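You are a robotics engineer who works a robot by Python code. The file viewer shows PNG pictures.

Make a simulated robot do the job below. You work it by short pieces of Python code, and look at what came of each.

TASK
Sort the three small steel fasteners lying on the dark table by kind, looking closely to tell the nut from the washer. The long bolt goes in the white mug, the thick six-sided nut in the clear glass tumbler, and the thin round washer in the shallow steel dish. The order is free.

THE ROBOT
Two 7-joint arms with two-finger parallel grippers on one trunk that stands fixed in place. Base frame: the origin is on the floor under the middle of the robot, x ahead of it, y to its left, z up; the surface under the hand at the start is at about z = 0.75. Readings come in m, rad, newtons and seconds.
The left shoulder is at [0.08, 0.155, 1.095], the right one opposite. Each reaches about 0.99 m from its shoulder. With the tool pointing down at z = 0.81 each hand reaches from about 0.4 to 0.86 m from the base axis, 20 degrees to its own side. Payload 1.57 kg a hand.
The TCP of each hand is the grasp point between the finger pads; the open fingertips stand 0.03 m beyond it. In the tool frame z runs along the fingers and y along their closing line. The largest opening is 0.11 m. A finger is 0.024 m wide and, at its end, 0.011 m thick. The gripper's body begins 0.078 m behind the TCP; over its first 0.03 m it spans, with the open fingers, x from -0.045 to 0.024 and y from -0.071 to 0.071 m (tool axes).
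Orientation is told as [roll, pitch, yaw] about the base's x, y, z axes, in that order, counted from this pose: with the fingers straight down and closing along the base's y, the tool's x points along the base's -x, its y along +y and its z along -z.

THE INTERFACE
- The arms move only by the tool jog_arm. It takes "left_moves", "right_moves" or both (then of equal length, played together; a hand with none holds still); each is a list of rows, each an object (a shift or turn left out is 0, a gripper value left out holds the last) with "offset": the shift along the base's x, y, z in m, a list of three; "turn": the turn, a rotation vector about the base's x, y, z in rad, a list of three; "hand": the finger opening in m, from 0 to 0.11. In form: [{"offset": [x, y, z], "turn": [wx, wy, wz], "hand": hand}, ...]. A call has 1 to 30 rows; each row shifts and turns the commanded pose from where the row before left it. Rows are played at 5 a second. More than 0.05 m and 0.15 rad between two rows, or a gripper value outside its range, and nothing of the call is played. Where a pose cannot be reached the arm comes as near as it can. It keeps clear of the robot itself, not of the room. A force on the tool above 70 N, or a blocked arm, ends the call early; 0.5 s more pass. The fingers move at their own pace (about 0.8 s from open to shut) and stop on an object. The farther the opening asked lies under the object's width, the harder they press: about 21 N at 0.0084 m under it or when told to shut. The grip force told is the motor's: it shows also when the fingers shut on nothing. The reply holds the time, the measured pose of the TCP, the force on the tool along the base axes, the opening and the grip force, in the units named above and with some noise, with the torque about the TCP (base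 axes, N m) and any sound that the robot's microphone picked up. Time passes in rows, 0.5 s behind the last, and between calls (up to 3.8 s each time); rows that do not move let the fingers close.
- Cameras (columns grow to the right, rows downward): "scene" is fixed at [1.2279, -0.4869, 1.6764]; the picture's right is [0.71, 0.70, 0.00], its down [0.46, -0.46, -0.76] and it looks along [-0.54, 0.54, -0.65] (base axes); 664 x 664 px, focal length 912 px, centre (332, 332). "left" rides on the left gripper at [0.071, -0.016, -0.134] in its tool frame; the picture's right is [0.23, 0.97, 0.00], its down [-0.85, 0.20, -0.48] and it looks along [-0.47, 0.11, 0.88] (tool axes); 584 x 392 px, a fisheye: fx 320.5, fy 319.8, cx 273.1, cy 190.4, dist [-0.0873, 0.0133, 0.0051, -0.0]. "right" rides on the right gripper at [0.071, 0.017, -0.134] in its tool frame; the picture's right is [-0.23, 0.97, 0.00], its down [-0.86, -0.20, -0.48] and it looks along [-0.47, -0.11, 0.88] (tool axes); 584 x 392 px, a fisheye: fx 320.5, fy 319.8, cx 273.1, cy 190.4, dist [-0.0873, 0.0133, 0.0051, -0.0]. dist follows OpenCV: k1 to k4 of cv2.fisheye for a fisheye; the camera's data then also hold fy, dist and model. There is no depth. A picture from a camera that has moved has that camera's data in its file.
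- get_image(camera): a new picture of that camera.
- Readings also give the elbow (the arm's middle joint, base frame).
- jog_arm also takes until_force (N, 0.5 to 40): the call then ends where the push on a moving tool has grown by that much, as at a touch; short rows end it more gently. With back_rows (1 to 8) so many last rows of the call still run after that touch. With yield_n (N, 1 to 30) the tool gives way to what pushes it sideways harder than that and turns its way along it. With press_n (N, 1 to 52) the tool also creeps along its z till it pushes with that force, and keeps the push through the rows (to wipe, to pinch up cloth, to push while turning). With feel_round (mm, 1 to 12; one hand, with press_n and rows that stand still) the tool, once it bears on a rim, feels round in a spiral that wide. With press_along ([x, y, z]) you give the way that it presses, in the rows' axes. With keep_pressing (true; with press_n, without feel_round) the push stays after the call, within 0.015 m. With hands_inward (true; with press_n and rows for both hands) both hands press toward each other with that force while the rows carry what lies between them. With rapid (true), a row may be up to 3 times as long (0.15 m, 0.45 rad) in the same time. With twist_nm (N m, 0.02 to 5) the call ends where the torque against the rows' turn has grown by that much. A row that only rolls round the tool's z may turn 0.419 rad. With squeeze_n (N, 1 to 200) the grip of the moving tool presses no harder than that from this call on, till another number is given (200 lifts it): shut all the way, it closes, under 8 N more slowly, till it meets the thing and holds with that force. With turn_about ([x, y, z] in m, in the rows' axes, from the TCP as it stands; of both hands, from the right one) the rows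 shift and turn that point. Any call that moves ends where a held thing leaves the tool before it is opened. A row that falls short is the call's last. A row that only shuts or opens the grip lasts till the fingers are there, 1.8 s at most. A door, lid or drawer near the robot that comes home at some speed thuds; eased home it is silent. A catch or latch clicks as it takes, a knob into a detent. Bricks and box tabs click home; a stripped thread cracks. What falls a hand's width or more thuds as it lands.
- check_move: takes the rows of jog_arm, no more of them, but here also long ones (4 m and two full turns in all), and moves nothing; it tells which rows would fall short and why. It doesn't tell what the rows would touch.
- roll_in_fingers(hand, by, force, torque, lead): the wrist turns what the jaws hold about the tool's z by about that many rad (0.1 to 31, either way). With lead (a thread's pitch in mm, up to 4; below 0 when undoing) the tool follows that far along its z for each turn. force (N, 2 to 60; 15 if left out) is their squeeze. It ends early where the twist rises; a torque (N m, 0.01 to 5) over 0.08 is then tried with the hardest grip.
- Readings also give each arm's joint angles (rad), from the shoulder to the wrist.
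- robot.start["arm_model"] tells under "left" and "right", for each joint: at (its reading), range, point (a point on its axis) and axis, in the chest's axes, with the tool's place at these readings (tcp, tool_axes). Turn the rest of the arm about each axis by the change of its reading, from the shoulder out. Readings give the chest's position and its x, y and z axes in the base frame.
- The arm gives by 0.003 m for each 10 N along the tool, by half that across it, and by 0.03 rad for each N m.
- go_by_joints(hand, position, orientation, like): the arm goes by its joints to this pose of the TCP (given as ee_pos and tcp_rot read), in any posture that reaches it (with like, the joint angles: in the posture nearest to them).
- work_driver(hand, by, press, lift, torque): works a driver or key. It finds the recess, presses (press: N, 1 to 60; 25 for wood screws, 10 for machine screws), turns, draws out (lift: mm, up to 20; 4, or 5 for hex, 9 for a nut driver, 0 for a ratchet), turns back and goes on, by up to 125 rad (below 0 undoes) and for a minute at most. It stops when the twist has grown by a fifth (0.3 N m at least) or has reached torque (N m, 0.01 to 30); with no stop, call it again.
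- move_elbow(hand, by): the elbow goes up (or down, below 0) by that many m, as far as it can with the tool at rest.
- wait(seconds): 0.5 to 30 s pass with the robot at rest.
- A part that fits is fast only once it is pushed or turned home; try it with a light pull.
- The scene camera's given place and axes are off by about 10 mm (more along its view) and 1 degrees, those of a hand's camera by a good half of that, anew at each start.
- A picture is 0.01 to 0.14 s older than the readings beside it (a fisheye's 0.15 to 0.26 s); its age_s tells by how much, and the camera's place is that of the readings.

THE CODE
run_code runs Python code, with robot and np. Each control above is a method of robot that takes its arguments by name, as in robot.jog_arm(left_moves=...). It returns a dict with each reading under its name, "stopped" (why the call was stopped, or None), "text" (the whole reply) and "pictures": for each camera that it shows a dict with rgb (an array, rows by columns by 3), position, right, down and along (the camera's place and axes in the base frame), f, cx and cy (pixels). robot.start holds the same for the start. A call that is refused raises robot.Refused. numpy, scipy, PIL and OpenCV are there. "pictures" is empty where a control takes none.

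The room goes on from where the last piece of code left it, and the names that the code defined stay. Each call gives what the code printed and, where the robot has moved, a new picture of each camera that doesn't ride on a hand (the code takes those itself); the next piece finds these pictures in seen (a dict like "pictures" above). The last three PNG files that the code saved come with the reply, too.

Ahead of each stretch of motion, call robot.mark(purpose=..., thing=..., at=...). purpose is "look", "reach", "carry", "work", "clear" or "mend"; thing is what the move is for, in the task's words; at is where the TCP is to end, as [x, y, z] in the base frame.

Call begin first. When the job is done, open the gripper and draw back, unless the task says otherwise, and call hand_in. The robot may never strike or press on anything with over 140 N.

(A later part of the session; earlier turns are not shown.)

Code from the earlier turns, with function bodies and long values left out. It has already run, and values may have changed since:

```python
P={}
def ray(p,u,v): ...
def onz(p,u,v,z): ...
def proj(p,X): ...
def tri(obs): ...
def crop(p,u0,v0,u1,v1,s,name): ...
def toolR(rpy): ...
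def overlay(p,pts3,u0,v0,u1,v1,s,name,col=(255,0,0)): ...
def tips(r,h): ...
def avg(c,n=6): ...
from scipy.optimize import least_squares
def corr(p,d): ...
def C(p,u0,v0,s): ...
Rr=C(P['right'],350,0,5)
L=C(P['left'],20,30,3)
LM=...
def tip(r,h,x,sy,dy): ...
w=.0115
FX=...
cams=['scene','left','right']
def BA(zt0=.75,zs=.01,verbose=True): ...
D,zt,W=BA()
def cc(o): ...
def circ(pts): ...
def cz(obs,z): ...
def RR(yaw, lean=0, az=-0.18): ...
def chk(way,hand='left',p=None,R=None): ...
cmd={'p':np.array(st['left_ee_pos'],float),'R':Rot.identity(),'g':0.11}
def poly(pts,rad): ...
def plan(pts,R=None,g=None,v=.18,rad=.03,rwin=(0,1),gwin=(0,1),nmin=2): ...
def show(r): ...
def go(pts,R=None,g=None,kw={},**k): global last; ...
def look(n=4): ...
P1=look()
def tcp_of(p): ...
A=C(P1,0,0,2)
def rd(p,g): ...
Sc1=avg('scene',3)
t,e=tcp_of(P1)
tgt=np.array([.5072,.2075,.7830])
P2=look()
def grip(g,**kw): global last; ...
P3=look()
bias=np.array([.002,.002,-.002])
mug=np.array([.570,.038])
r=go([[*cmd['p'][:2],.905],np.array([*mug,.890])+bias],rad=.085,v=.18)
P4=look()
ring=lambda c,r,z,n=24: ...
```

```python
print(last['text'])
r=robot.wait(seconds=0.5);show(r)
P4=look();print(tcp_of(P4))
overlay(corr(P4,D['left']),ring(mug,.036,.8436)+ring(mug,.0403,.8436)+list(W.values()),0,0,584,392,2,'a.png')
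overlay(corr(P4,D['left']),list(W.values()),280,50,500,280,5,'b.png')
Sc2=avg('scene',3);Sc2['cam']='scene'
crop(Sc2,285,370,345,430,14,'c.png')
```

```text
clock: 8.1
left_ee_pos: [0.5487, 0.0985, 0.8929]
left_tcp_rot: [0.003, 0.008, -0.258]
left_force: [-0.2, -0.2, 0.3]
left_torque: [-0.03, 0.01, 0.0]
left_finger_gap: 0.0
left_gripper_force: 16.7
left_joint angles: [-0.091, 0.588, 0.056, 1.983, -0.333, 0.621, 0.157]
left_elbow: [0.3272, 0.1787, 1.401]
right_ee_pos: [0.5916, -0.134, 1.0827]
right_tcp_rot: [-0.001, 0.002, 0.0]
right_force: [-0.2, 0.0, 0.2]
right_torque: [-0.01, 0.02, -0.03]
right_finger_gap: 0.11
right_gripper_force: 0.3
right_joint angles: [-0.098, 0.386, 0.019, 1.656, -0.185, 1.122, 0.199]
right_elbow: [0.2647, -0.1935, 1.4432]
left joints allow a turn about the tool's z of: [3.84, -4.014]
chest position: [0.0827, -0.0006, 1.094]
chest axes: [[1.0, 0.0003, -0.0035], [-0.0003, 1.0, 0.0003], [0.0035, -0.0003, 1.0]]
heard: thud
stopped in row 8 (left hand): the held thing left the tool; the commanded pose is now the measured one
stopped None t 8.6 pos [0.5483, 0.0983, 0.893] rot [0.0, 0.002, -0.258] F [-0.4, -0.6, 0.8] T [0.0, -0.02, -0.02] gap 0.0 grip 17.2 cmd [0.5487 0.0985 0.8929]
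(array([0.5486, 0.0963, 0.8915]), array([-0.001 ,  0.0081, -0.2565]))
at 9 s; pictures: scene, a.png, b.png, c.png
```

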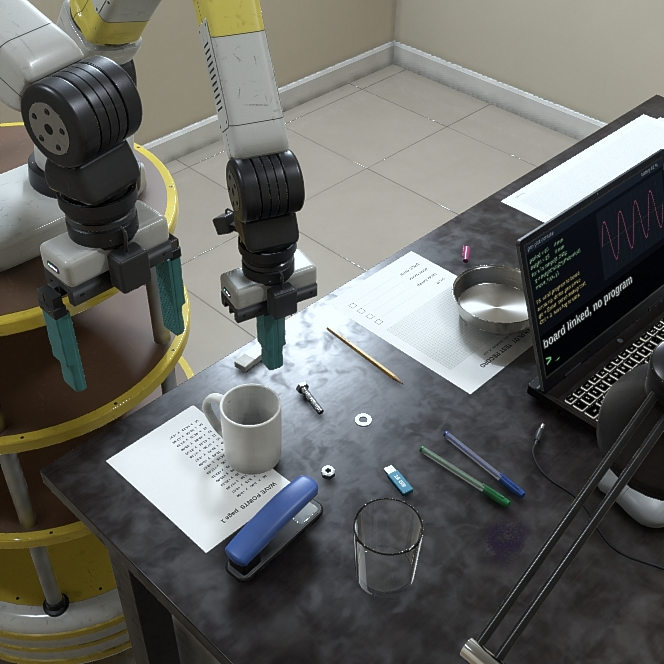

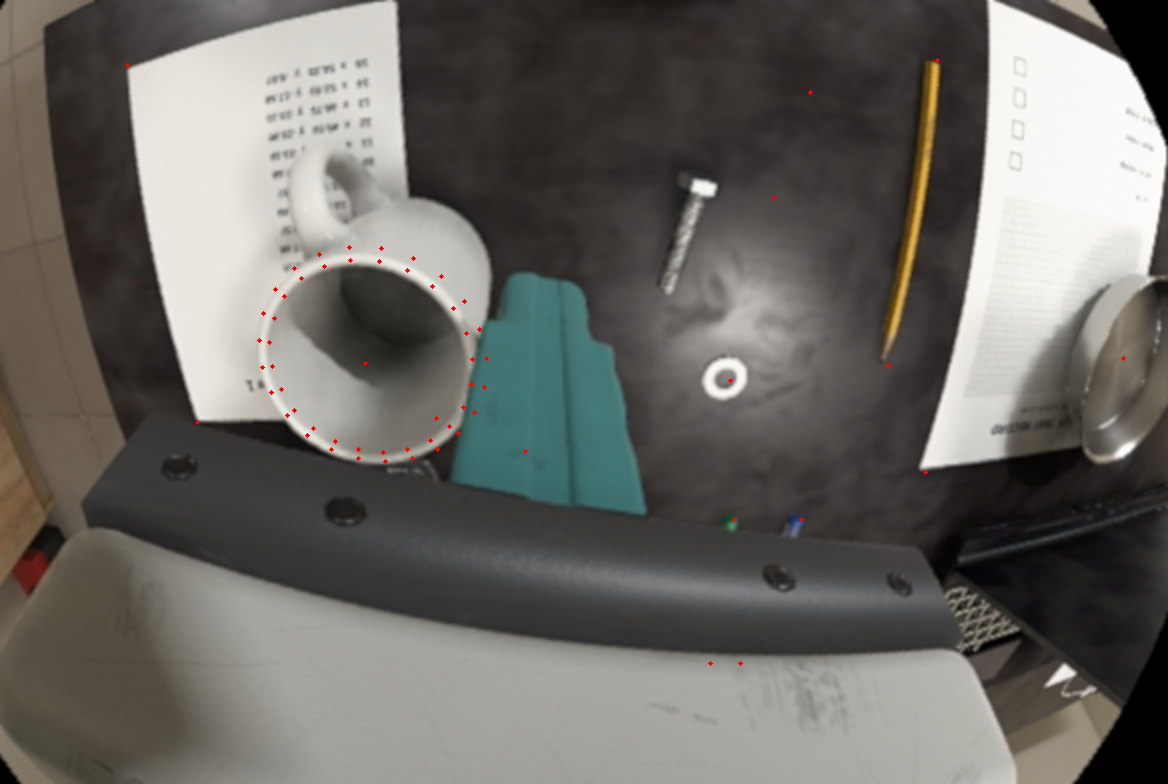

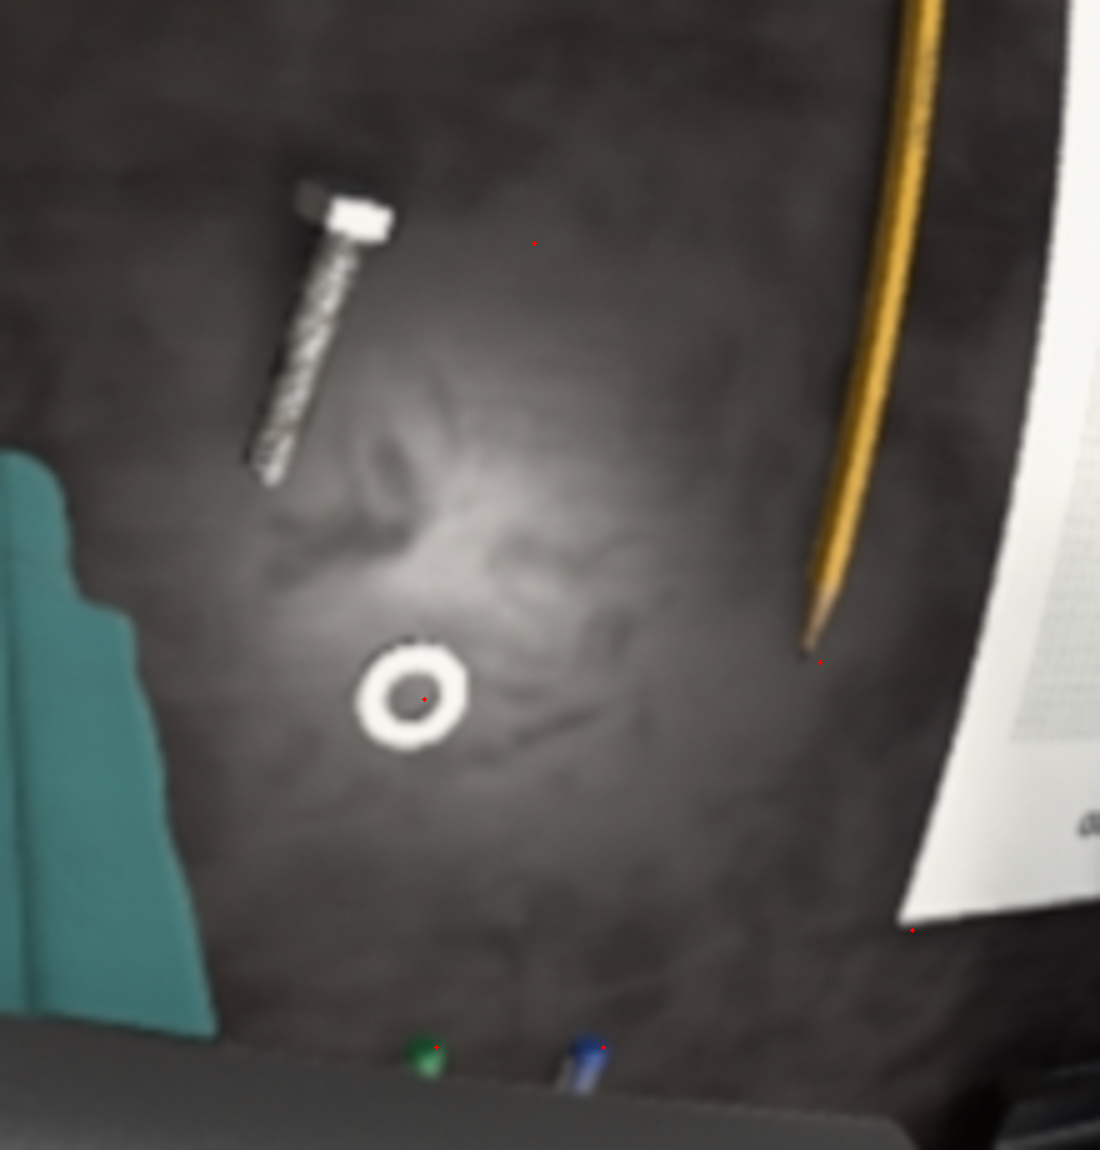

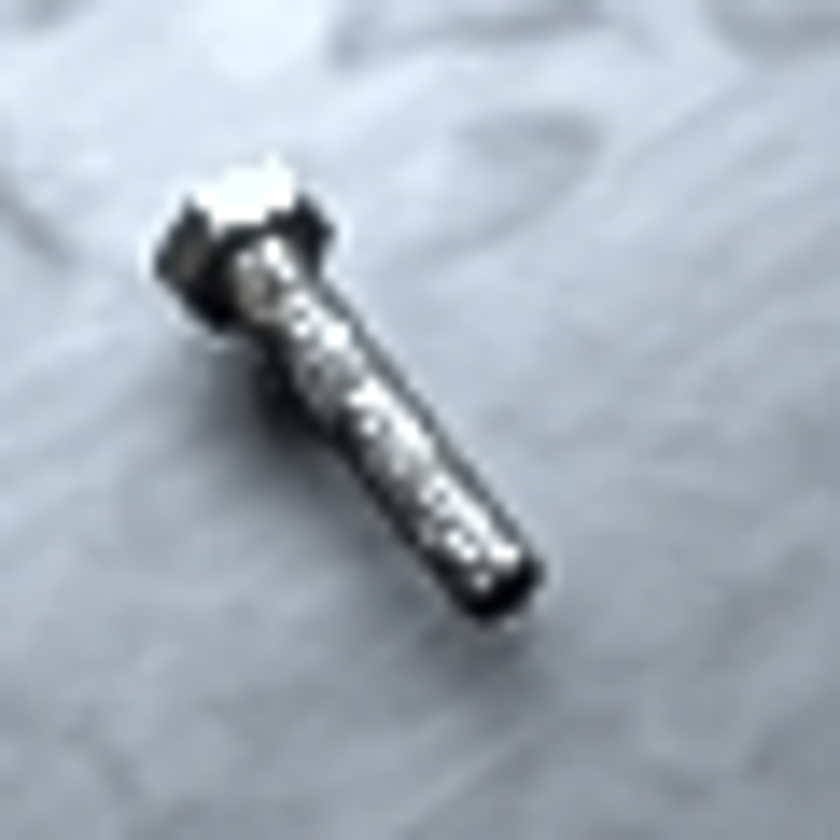

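```python
A4=C(P4,0,0,2);B4=C(P4,280,50,5);B1=C(P1,200,50,6);E1=C(P1,0,50,5);B2=C(P2,200,70,6);SC1=C(Sc1,270,300,10);SC2=C(Sc2,285,370,14);SB=C(P['scene'],290,340,16)
LM['washer'][1].append(B4(412,696));LM['pencil tip'][1].append(B4(806,660));LM['pA'][1].append(B4(898,925));LM['pC'][1].append(A4(128,67));LM['pD'][1].append(A4(197,421))
LM['pencil end'][1].extend([B1(1151,76),A4(933,61)]);LM['pB'][1].append(E1(288,146));LM['green end'][1].append(B4(428,1040));LM['blue end'][1].append(B4(592,1040))
LM['bolt tip']=(.005,[SB(502,640),Rr(582,150),B1(389,745),B2(360,792)])
LM.pop('bolt head')
LM['hc1']=(None,[B1(441,310),B2(435,283)]);LM['hc2']=(None,[B1(545,333),B2(566,312)]);LM['hc3']=(None,[B1(528,382),B2(545,372)]);LM['hc4']=(None,[B1(432,360),B2(421,345)])
LM['pF']=(0,[A(884,15),L(716,77)])
LM['tip2']=(.005,[SC2(505,585),B4(264,477)])
LM['head2 top']=(None,[SC2(245,192),B4(360,219)])
FX+=[(tip(rd(P1,.0319),'left',w,-1,0),B1(270,497)),(tip(rd(P1,.0319),'left',w,1,0),B1(615,574)),(tip(rd(P1,.0319),'left',-w,1,0),B1(553,785))]
def BA2(extra,zt0=.75,zs=.01):
    names=list(LM);ne=len(extra);o=19+6*ne
    x0=np.r_[np.concatenate([D[c] for c in cams]),zt0,np.zeros(6*ne),np.concatenate([tri([cc(a) for a in LM[n][1]])[0] for n in names])]
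    def res(x,show=False):
        Dd={c:x[6*i:6*i+6] for i,c in enumerate(cams)};out=[]
        for c in cams:
            s=1 if c=='scene' else .6
            out+=list(Dd[c][:3]/(.008*s))+list(Dd[c][3:]/(.014*s))
        out.append((x[18]-zt0)/zs);E={}
        for i,p in enumerate(extra):
            e=x[19+6*i:25+6*i];E[id(p)]=e;out+=list(e[:3]/.0006)+list(e[3:]/.002)
        cache={}
        def cp(p):
            if id(p) not in cache: cache[id(p)]=corr(p,Dd[p['cam']]+E.get(id(p),0))
            return cache[id(p)]
        for i,n in enumerate(names):
            X=x[o+3*i:o+3+3*i];h,obs=LM[n];es=[]
            if h is not None: out.append((X[2]-x[18]-h)/(.0005 if h==0 else .0012))
            for p,u,v in obs:
                e=proj(cp(p),X)-[u,v];out+=list(e/.5);es.append(np.round(e,1))
            if show: print(n,X,*es)
        for X,(p,u,v) in FX:
            e=proj(corr(p,Dd[p['cam']]),X)-[u,v];out+=list(e/1.)
        if show: print(E.values())
        return np.array(out)
    s=least_squares(res,x0,loss='soft_l1',x_scale=.01);res(s.x,True)
    Dd={c:s.x[6*i:6*i+6] for i,c in enumerate(cams)}
    print(Dd,'table',s.x[18],'+-',np.sqrt(np.linalg.inv(s.jac.T@s.jac)[18,18]))
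    return Dd,s.x[18],{n:s.x[o+3*i:o+3+3*i] for i,n in enumerate(names)}
D,zt,W=BA2([P['left'],P['right'],P1,P2,P4])
```

```text
washer [0.63   0.1881 0.7524] [-0.2  0.1] [0.1 0.2] [ 0.1 -0. ]
nut [0.6648 0.0841 0.758 ] [-0.3  0. ] [0.3 0.2]
bolt tip [0.5343 0.2013 0.7557] [ 0.5 -0.1] [-0.6 -0.6] [-0.3 -0.1] [0.2 0.1]
pencil tip [0.6228 0.2817 0.7541] [-0.1 -0. ] [-0.1  0.4] [ 0. -0.] [ 0.1 -0.1]
pencil end [0.454  0.2932 0.7535] [ 0.3 -0.9] [-0.  0.] [-0.1 -0. ] [-0.2  0. ]
mug rim [0.5702 0.0377 0.8429] [0.1 0.5] [ 0.4 -0.3] [-0.7 -0. ]
green end [0.7226 0.2038 0.7535] [-0.2 -0.3] [-0.3  0.1] [0.3 0.2] [-0.1  0.1]
blue end [0.7275 0.2483 0.7535] [-0.5  0. ] [0.1 0.2] [0.1 0.1] [0.1 0.1]
green cap [0.8673 0.21   0.7561] [0.  0.1] [ 0.1 -0.2]
blue cap [0.8715 0.2344 0.7572] [0.1 0.2] [-0.1 -0.5]
pA [0.7032 0.3373 0.7505] [-0.2  0.1] [-0.   0.1] [-0.   0.2] [0.3 0.1]
pB [0.4384 0.0385 0.7504] [ 0.  -0.2] [-0.3  0.1] [ 0. -0.]
pC [ 0.4395 -0.1111  0.7507] [0.2 0.3] [0.2 0. ] [-0.2 -0.2]
pD [ 0.6499 -0.1094  0.7507] [0.1 0.2] [ 0.1 -0.3] [ 0.1 -0.1] [-0.1  0. ]
pE [0.6491 0.0392 0.7506] [ 0.  -0.2] [0.  0.1]
pink [0.4836 0.6028 0.7558] [-0.   0.1] [0.1 0. ]
dish [0.6166 0.5156 0.7619] [ 0.3 -0.2] [-0.3 -0.4]
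hc1 [0.4754 0.2109 0.7821] [0.2 0. ] [-0.1 -0. ]
hc2 [0.4791 0.2209 0.7784] [-0.  0.] [ 0. -0.]
hc3 [0.4848 0.2192 0.7759] [ 0.2 -0. ] [-0.2  0. ]
hc4 [0.4812 0.2097 0.7789] [0.1 0. ] [-0. -0.]
pF [0.4058 0.3376 0.7505] [ 0. -0.] [-0.  0.]
tip2 [0.5809 0.1538 0.7565] [-0.1  0.3] [ 0.1 -0.1]
head2 top [0.5293 0.167  0.7677] [-0.1  0.1] [0.1 0. ]
dict_values([array([-0.0002, -0.    , -0.0001,  0.0003, -0.0009, -0.0002]), array([ 0.0003, -0.0001, -0.    ,  0.0005,  0.0006, -0.0001]), array([ 0.0005, -0.0003, -0.    ,  0.0007,  0.0006,  0.0003]), array([-0.0013,  0.0004,  0.    , -0.0008, -0.0006, -0.0004]), array([ 0.0005, -0.0001, -0.0011, -0.0001,  0.0016,  0.0002])])
{'scene': array([ 0.0045, -0.0029,  0.004 ,  0.0014,  0.002 , -0.0063]), 'left': array([ 0.0007,  0.0034, -0.0008, -0.0036,  0.0037,  0.0028]), 'right': array([-0.0006, -0.0053, -0.0009,  0.0082, -0.001 , -0.0023])} table 0.7505584187718318 +- 0.0010624421611465005
at 9 s; pictures: none, as the robot has not moved
```

```python
cmd['R']=RR(-.258)
robot.mark(purpose='mend',thing='long bolt',at=[.549,.162,.7805])
r=go([[.549,.162,.86],[.549,.162,.806]],RR(-.25),.03,rad=.05,v=.14,gwin=(0,.4))
P5=look();print(tcp_of(P5))
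overlay(corr(P5,D['left']),tips(rd(P5,r['left_finger_gap']),'left')+[W['tip2'],W['head2 top']],200,60,360,220,6,'a.png')
```

```text
7 rows
stopped None t 10.4 pos [0.5467, 0.1618, 0.8066] rot [0.004, 0.004, -0.249] F [0.0, 0.6, 0.8] T [0.0, 0.0, 0.0] gap 0.0294 grip 0.0 cmd [0.549 0.162 0.806]
  | left joints allow a turn about the tool's z of: [3.665, -4.189]
(array([0.5467, 0.1606, 0.8059]), array([ 0.0028,  0.0098, -0.249 ]))
at 10 s; pictures: scene, a.png
```

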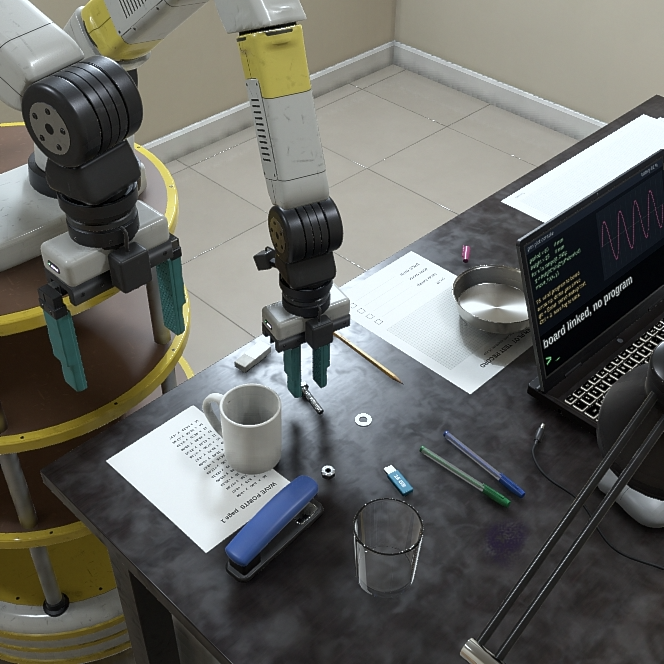

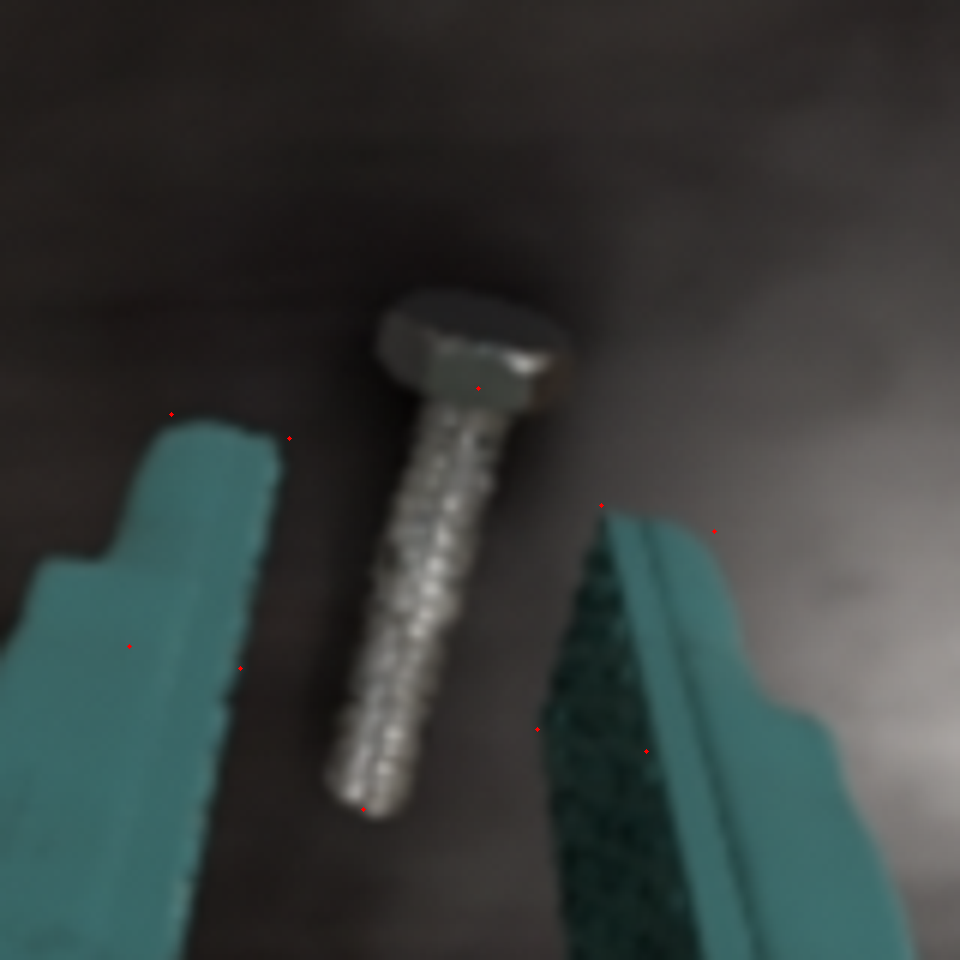

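```python
rows=[{'offset':[.00025,.0001,-.005]}]*4+[{'offset':[0,0,-.003]}]+[{'offset':[0,0,-.001]}]*7
r=robot.jog_arm(left_moves=rows,until_force=2.5);last=r
cmd['p']=np.array(r['left_ee_pos'],float) if r['stopped'] else cmd['p']+np.sum([a['offset'] for a in rows],0)
show(r)
P6=look();print(tcp_of(P6))
overlay(corr(P6,D['left']),tips(rd(P6,r['left_finger_gap']),'left')+[W['tip2'],W['head2 top']],200,70,360,230,6,'a.png')
```

```text
stopped stopped in row 10 (left hand): the force on the tool changed by as much as was asked; the commanded pose now lies on the row's line, as far along as the tool got t 12.9 pos [0.5487, 0.1621, 0.781] rot [0.004, 0.004, -0.249] F [0.2, 0.0, 0.6] T [-0.01, 0.01, 0.02] gap 0.0294 grip 0.0 cmd [0.5487 0.1621 0.781 ]
  | left joints allow a turn about the tool's z of: [3.665, -4.189]
  | stopped in row 10 (left hand): the force on the tool changed by as much as was asked; the commanded pose now lies on the row's line, as far along as the tool got
(array([0.5492, 0.1612, 0.7799]), array([ 0.0024,  0.0094, -0.2476]))
at 13 s; pictures: scene, a.png
```

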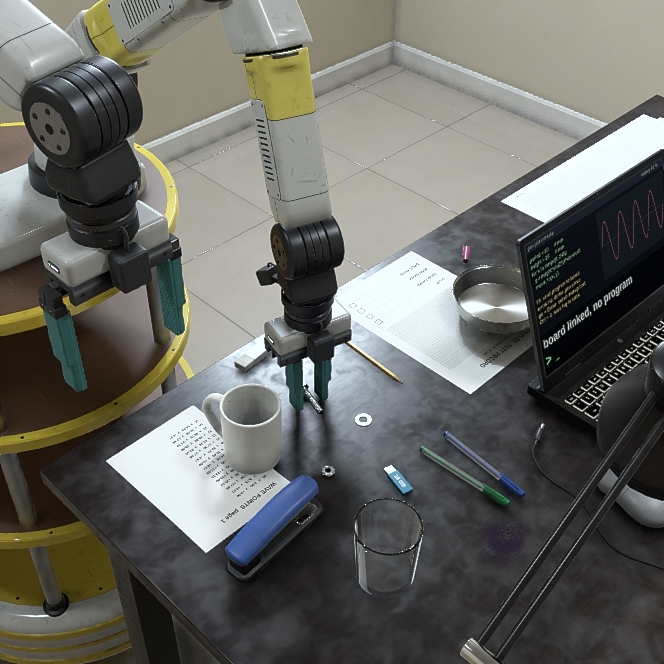

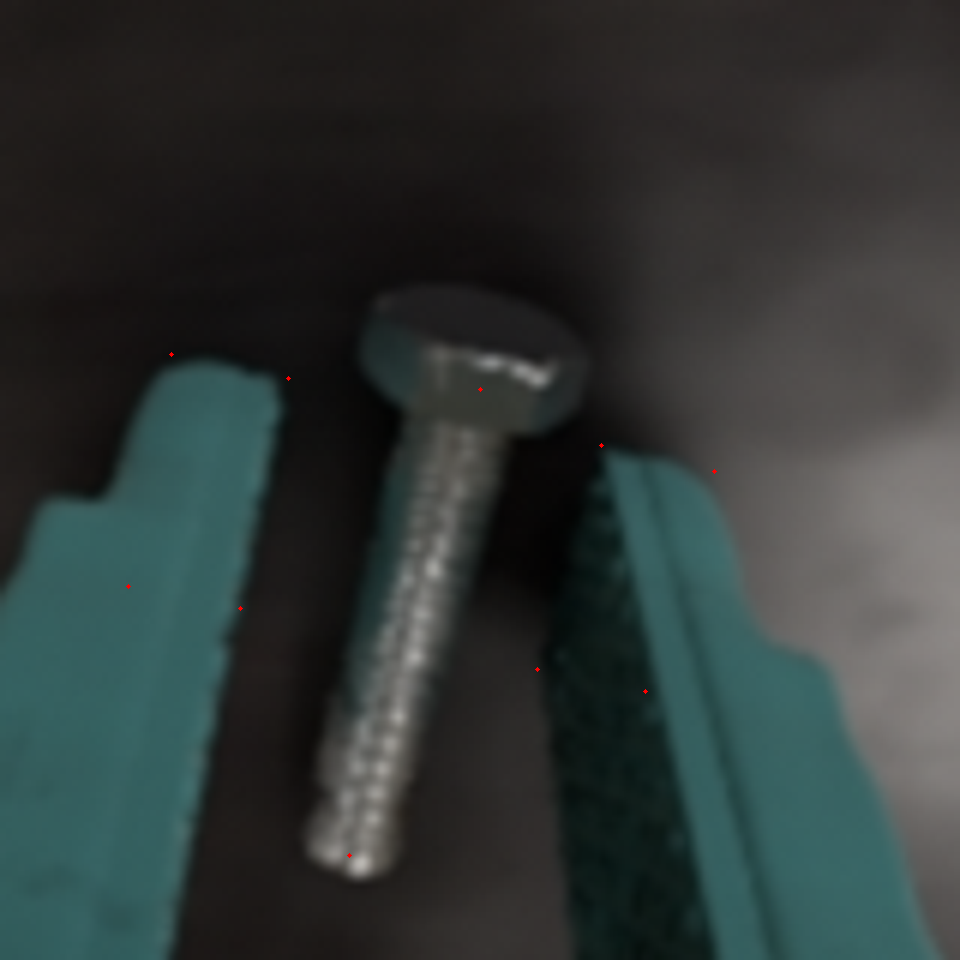

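```python
r=robot.jog_arm(left_moves=[{'hand':0.0},{},{}]);cmd['g']=0;show(r)
P7=look();crop(P7,200,70,360,230,6,'a.png')
robot.mark(purpose='carry',thing='long bolt',at=[.567,.039,.795])
r=go([cmd['p']+[0,0,.02]],v=.04)
P8=look();print(tcp_of(P8));crop(P8,200,70,360,230,6,'b.png')
crop(avg('scene',3),280,350,350,420,12,'c.png')
```

```text
stopped None t 14.3 pos [0.5494, 0.1632, 0.779] rot [0.004, 0.004, -0.249] F [0.5, -0.2, 1.1] T [0.0, 0.0, 0.01] gap 0.0087 grip 21.1 cmd [0.5487 0.1621 0.781 ]
  | left joints allow a turn about the tool's z of: [3.665, -4.189]
4 rows
stopped None t 15.6 pos [0.5487, 0.1641, 0.8005] rot [0.002, 0.008, -0.25] F [0.7, -0.1, -0.1] T [0.0, 0.03, 0.03] gap 0.0088 grip 21.1 cmd [0.5487 0.1621 0.801 ]
  | left joints allow a turn about the tool's z of: [3.665, -4.189]
(array([0.548 , 0.1618, 0.8008]), array([ 0.0034,  0.0106, -0.2493]))
at 16 s; pictures: scene, a.png, b.png, c.png
```

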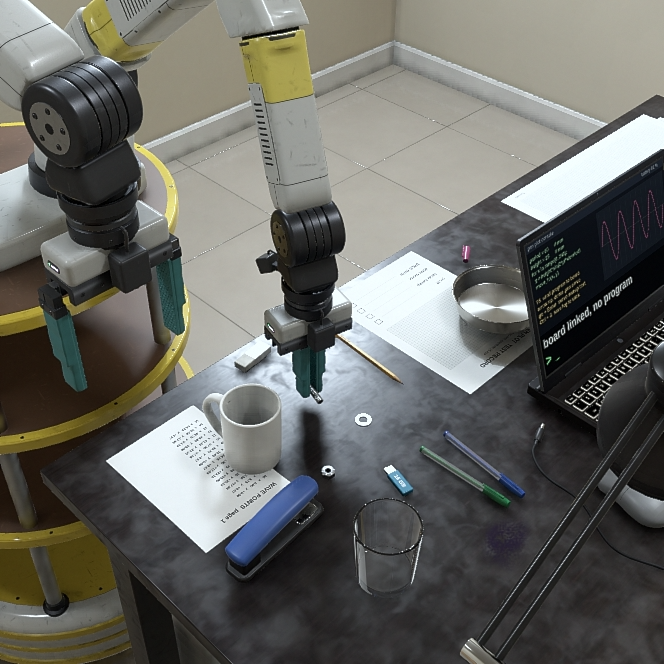

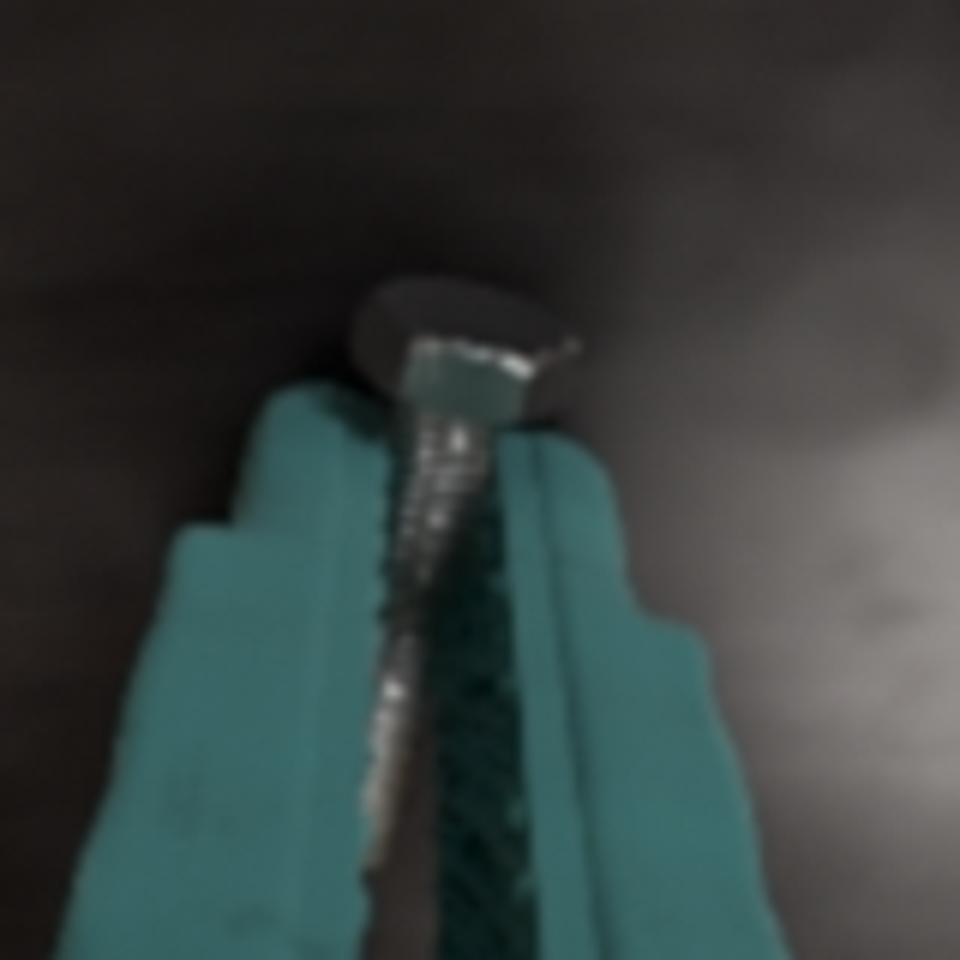

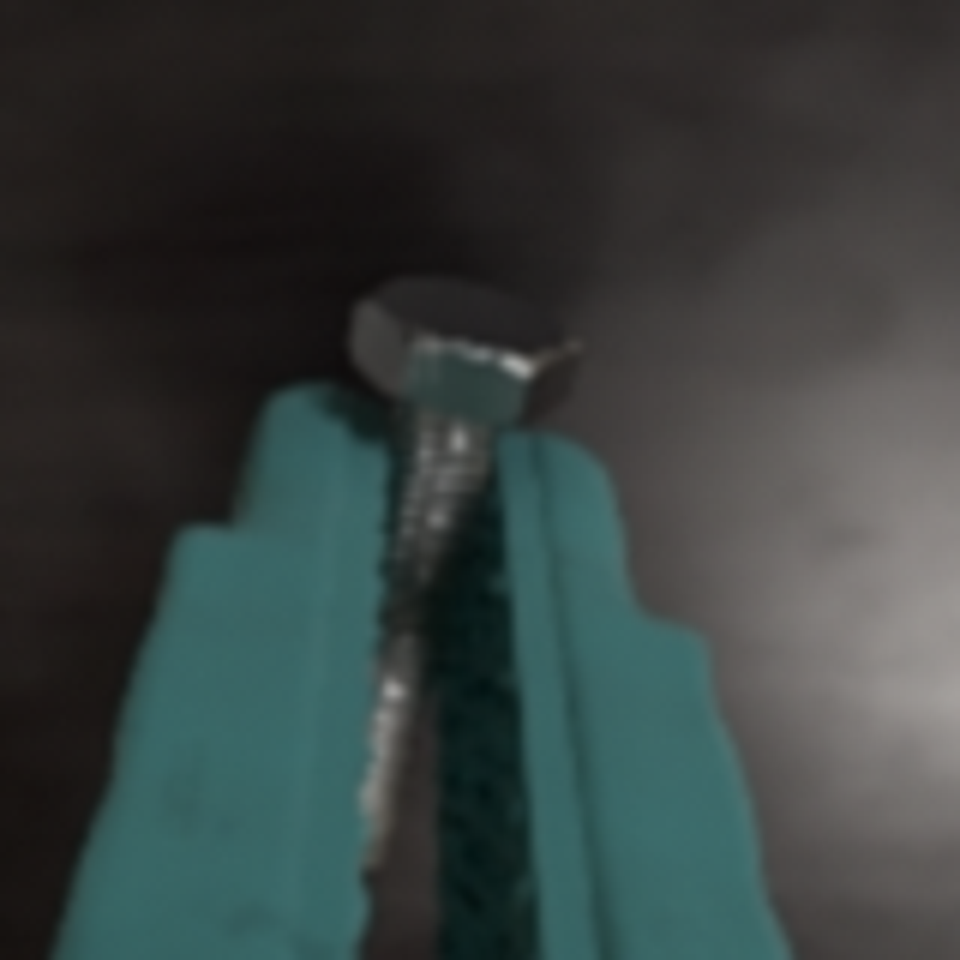

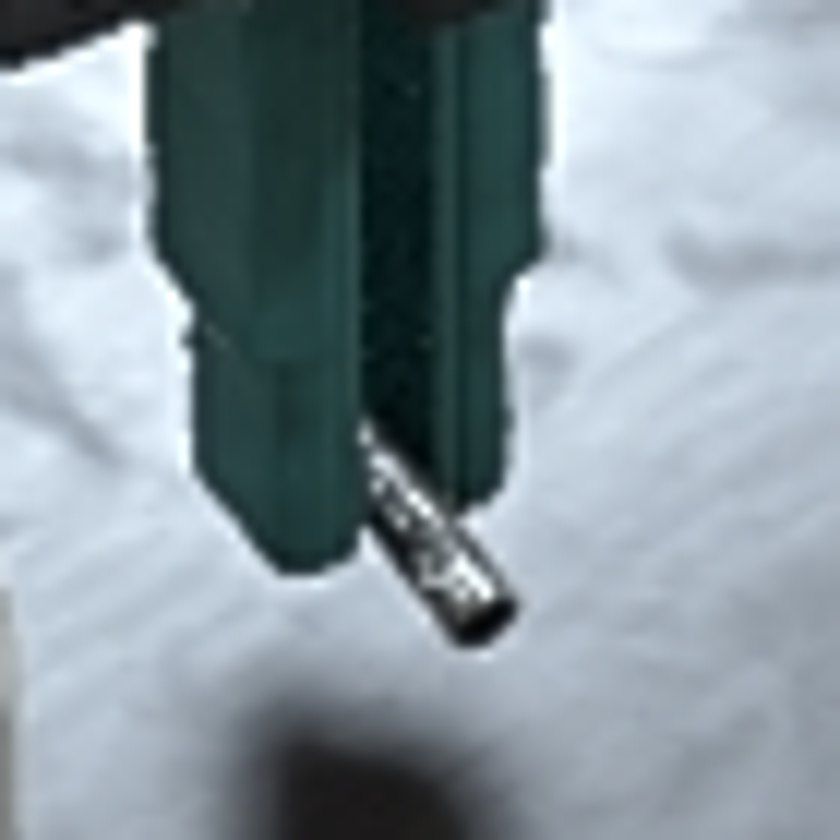

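```python
r=go([[*cmd['p'][:2],.895],[.5668,.0385,.886]],rad=.06,v=.12)
P9=look();print(tcp_of(P9))
overlay(corr(P9,D['left']),ring(mug,.036,.843)+ring(mug,.0403,.843)+[W['nut'],W['washer']],170,50,410,270,5,'a.png')
Sc3=avg('scene',3);Sc3['cam']='scene';crop(Sc3,195,340,315,480,7,'b.png')
```

```text
11 rows
stopped None t 18.2 pos [0.5672, 0.04, 0.8845] rot [0.002, 0.008, -0.25] F [0.3, 0.2, -0.3] T [-0.01, -0.03, 0.02] gap 0.0088 grip 21.1 cmd [0.5668 0.0385 0.886 ]
  | left joints allow a turn about the tool's z of: [3.84, -3.84]
(array([0.568 , 0.0379, 0.8846]), array([ 0.0036,  0.0107, -0.2492]))
at 18 s; pictures: scene, a.png, b.png
```

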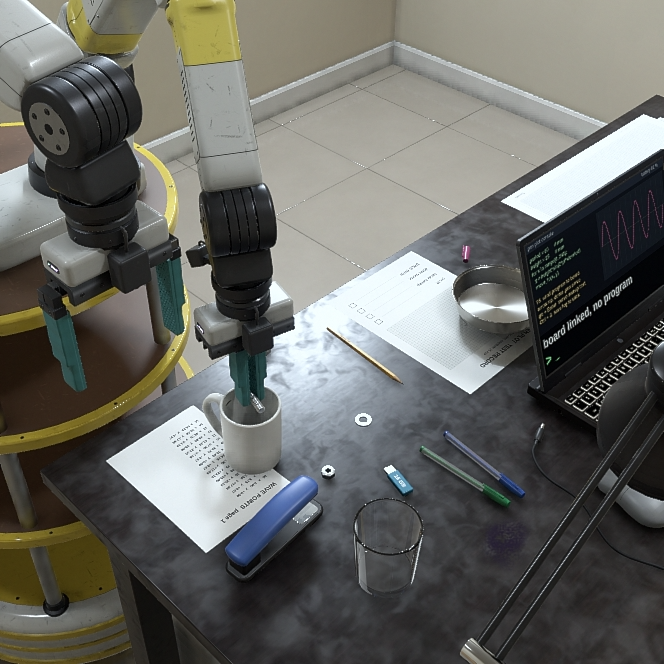

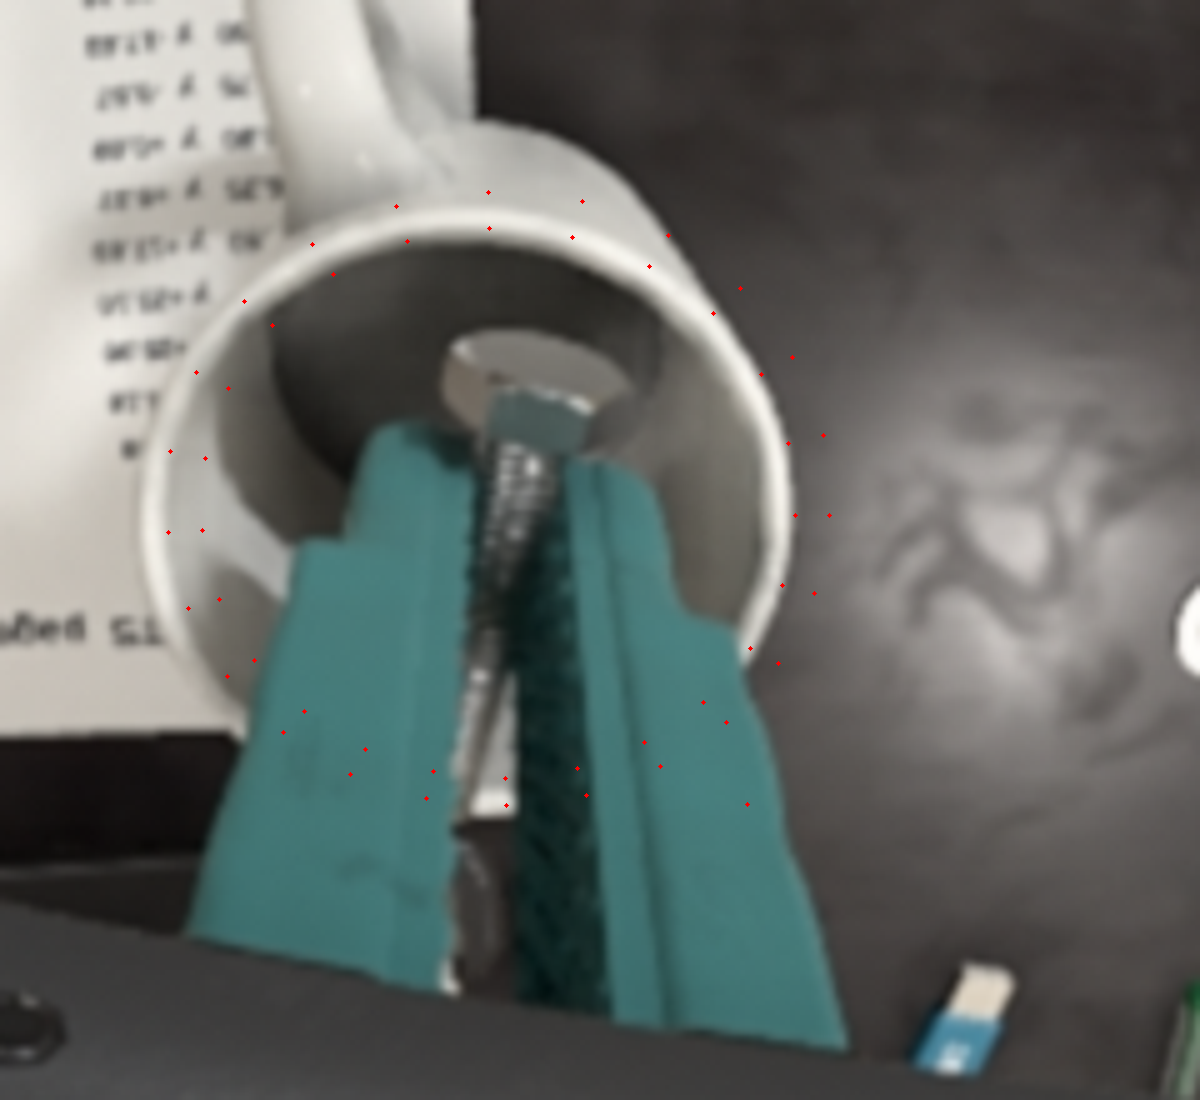

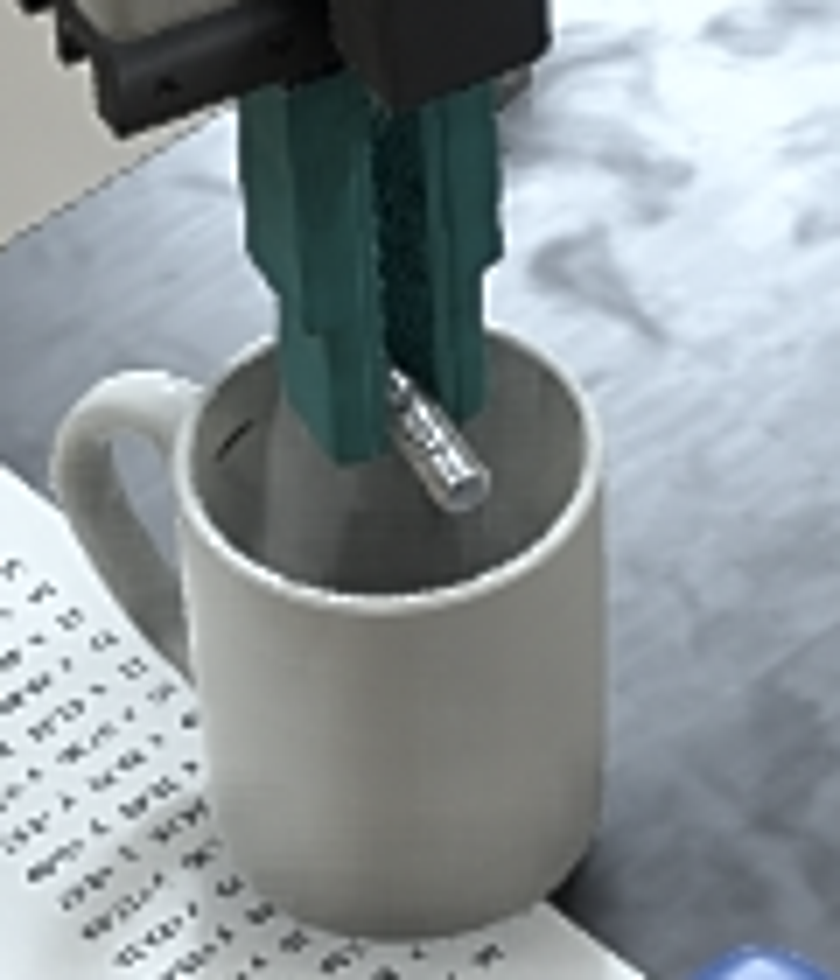

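```python
r=robot.wait(seconds=0.5);show(r)
P9=look();print(tcp_of(P9))
overlay(corr(P9,D['left']),ring(mug,.036,.843)+ring(mug,.0403,.843)+[W['nut'],W['washer']],170,50,430,270,5,'a.png')
```

```text
stopped None t 18.7 pos [0.5671, 0.0401, 0.8845] rot [0.004, 0.006, -0.25] F [-0.6, -0.4, -0.4] T [0.03, -0.02, 0.0] gap 0.0088 grip 20.6 cmd [0.5668 0.0385 0.886 ]
(array([0.5679, 0.038 , 0.8846]), array([ 0.0031,  0.0105, -0.2494]))
at 19 s; pictures: scene, a.png
```

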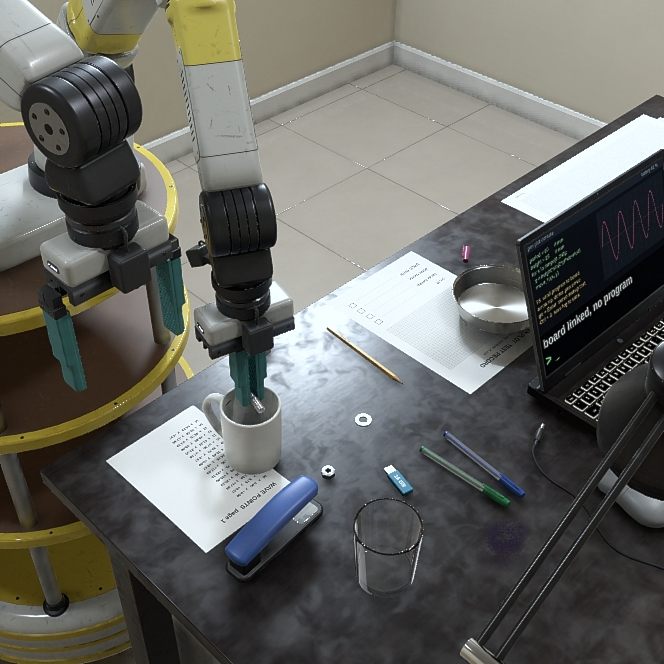

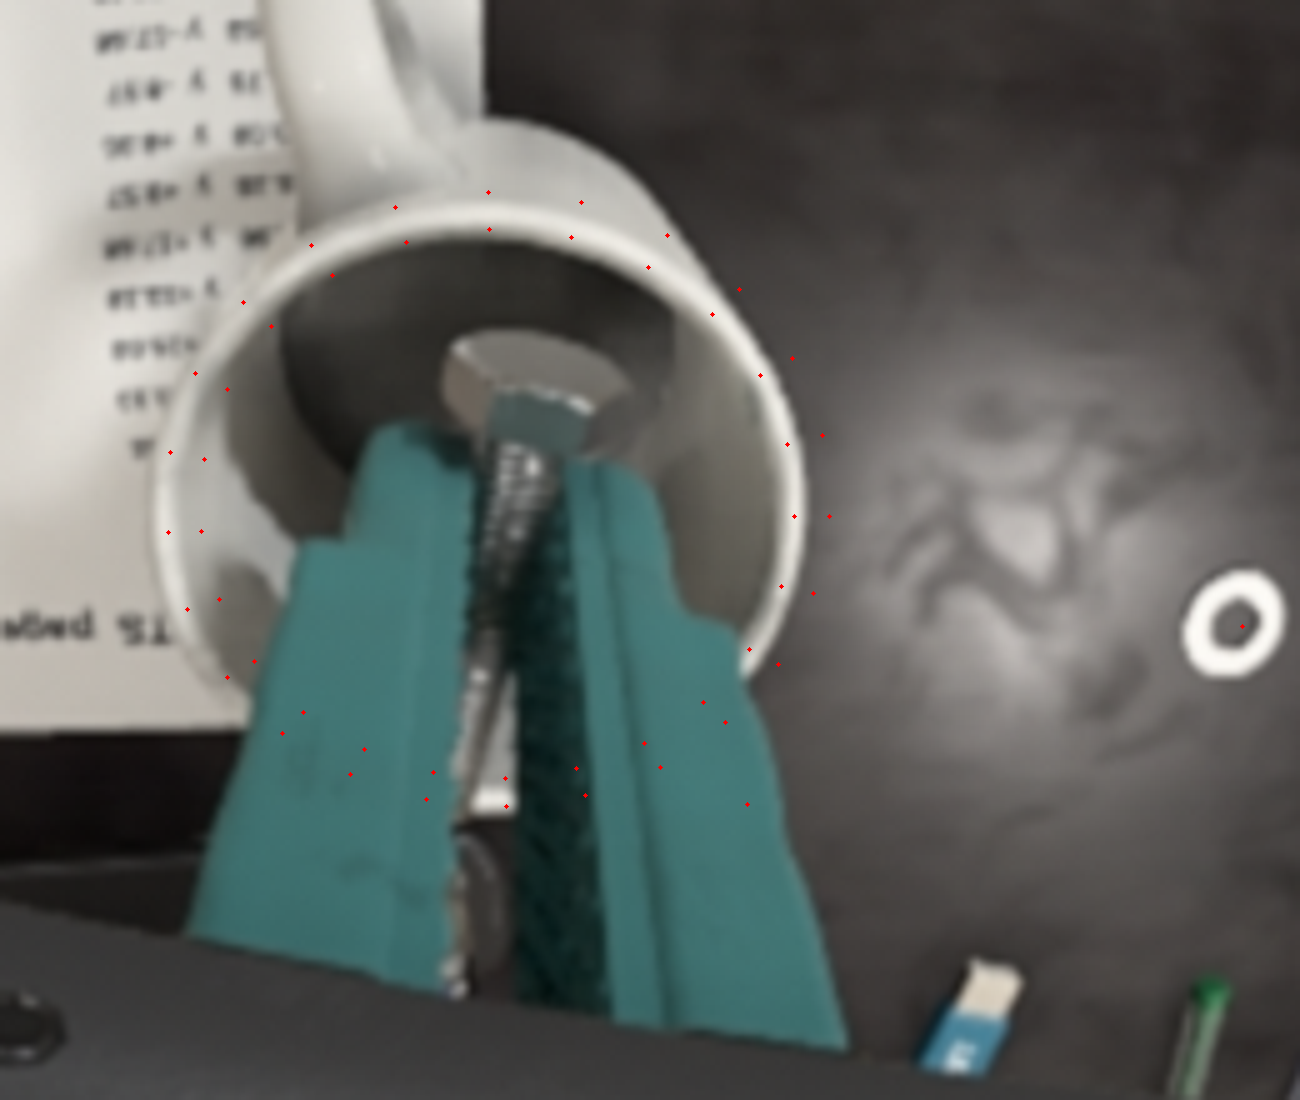

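```python
robot.mark(purpose='carry',thing='long bolt',at=[.5665,.0375,.791])
r=go([[.5665,.0375,.872],[.5665,.0375,.791]],v=.05,rad=.005,kw=dict(until_force=2.5))
P10=look();print(tcp_of(P10))
crop(P10,110,0,450,270,3,'a.png')
```

```text
12 rows
stopped None t 23.1 pos [0.5685, 0.0361, 0.792] rot [0.004, 0.006, -0.25] F [0.2, 0.0, 0.0] T [-0.02, 0.02, 0.02] gap 0.0088 grip 21.1 cmd [0.5665 0.0375 0.791 ]
  | left joints allow a turn about the tool's z of: [3.84, -4.014]
(array([0.5669, 0.034 , 0.7916]), array([ 0.0039,  0.0095, -0.2489]))
at 23 s; pictures: scene, a.png
```

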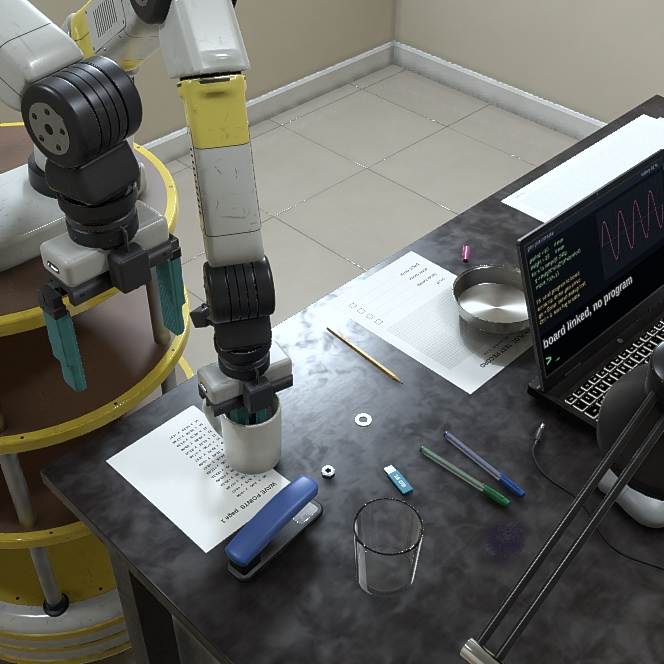

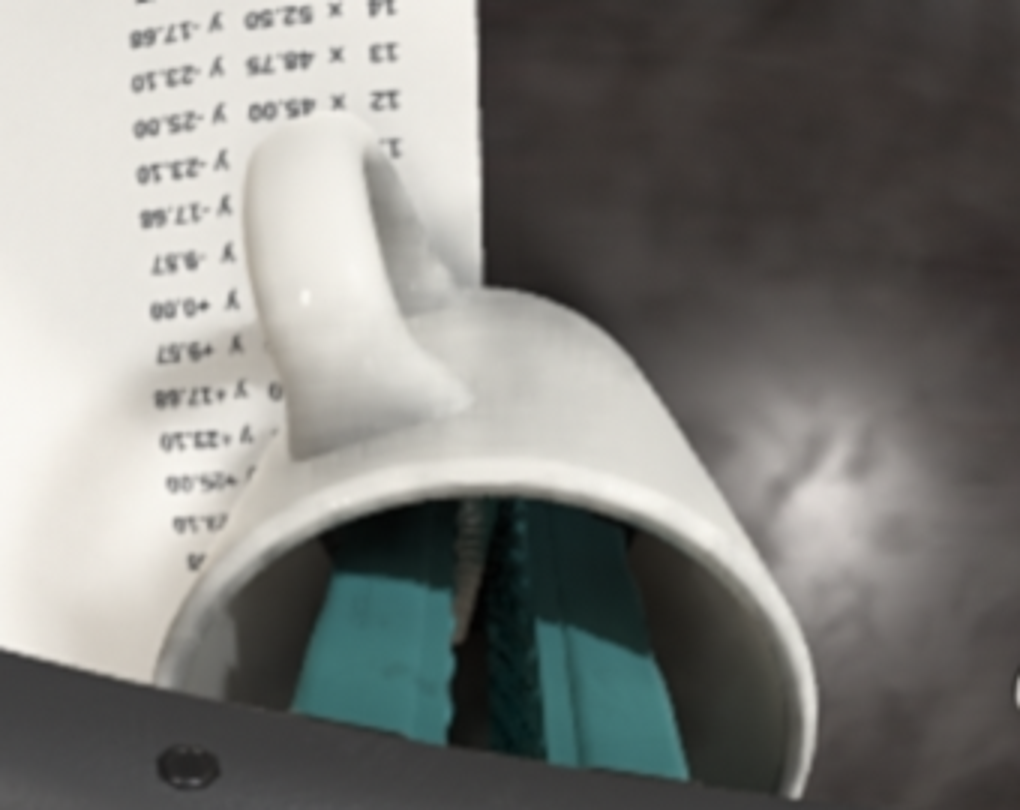

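```python
robot.mark(purpose='clear',thing='long bolt',at=[.5675,.038,.888])
r=grip(.019)
r=go([[.5675,.0385,.888]],v=.14)
P11=look(2);crop(P11,170,50,430,270,4,'a.png')
nut=W['nut'][:2]
if abs(r['left_finger_gap']-.019)<.003 and not r['stopped']:
    robot.mark(purpose='reach',thing='thick six-sided nut',at=[*map(float,nut),.781])
    r=go([[.61,.058,.897],[*nut,.893],[*nut,.806]],RR(-.07),.032,rad=[.03,.035],v=.13,gwin=(.05,.5),rwin=(0,.8))
    P12=look();print(tcp_of(P12))
    overlay(corr(P12,D['left']),tips(rd(P12,r['left_finger_gap']),'left')+[W['nut']],215,95,335,215,8,'b.png')
    crop(avg('right',3),350,0,470,130,7,'c.png')
```

```text
stopped None t 23.9 pos [0.5673, 0.0364, 0.79] rot [0.004, 0.007, -0.249] F [0.4, 0.0, 0.1] T [0.0, 0.02, 0.02] gap 0.0186 grip 0.0 cmd [0.5665 0.0375 0.791 ]
  | left joints allow a turn about the tool's z of: [3.84, -4.014]
6 rows
stopped None t 25.5 pos [0.5684, 0.0385, 0.8872] rot [0.004, 0.007, -0.249] F [0.1, -0.4, -0.5] T [0.01, 0.01, 0.01] gap 0.0186 grip 0.0 cmd [0.5675 0.0385 0.888 ]
  | left joints allow a turn about the tool's z of: [3.84, -3.84]
10 rows
stopped None t 28.0 pos [0.6661, 0.0849, 0.8058] rot [0.005, 0.008, -0.072] F [0.9, -0.3, 0.6] T [-0.01, -0.02, -0.02] gap 0.0319 grip 0.0 cmd [0.6648 0.0841 0.806 ]
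  | left joints allow a turn about the tool's z of: [3.84, -3.665]
(array([0.6664, 0.0821, 0.8045]), array([ 0.0038,  0.0117, -0.0687]))
at 28 s; pictures: scene, a.png, b.png, c.png
```

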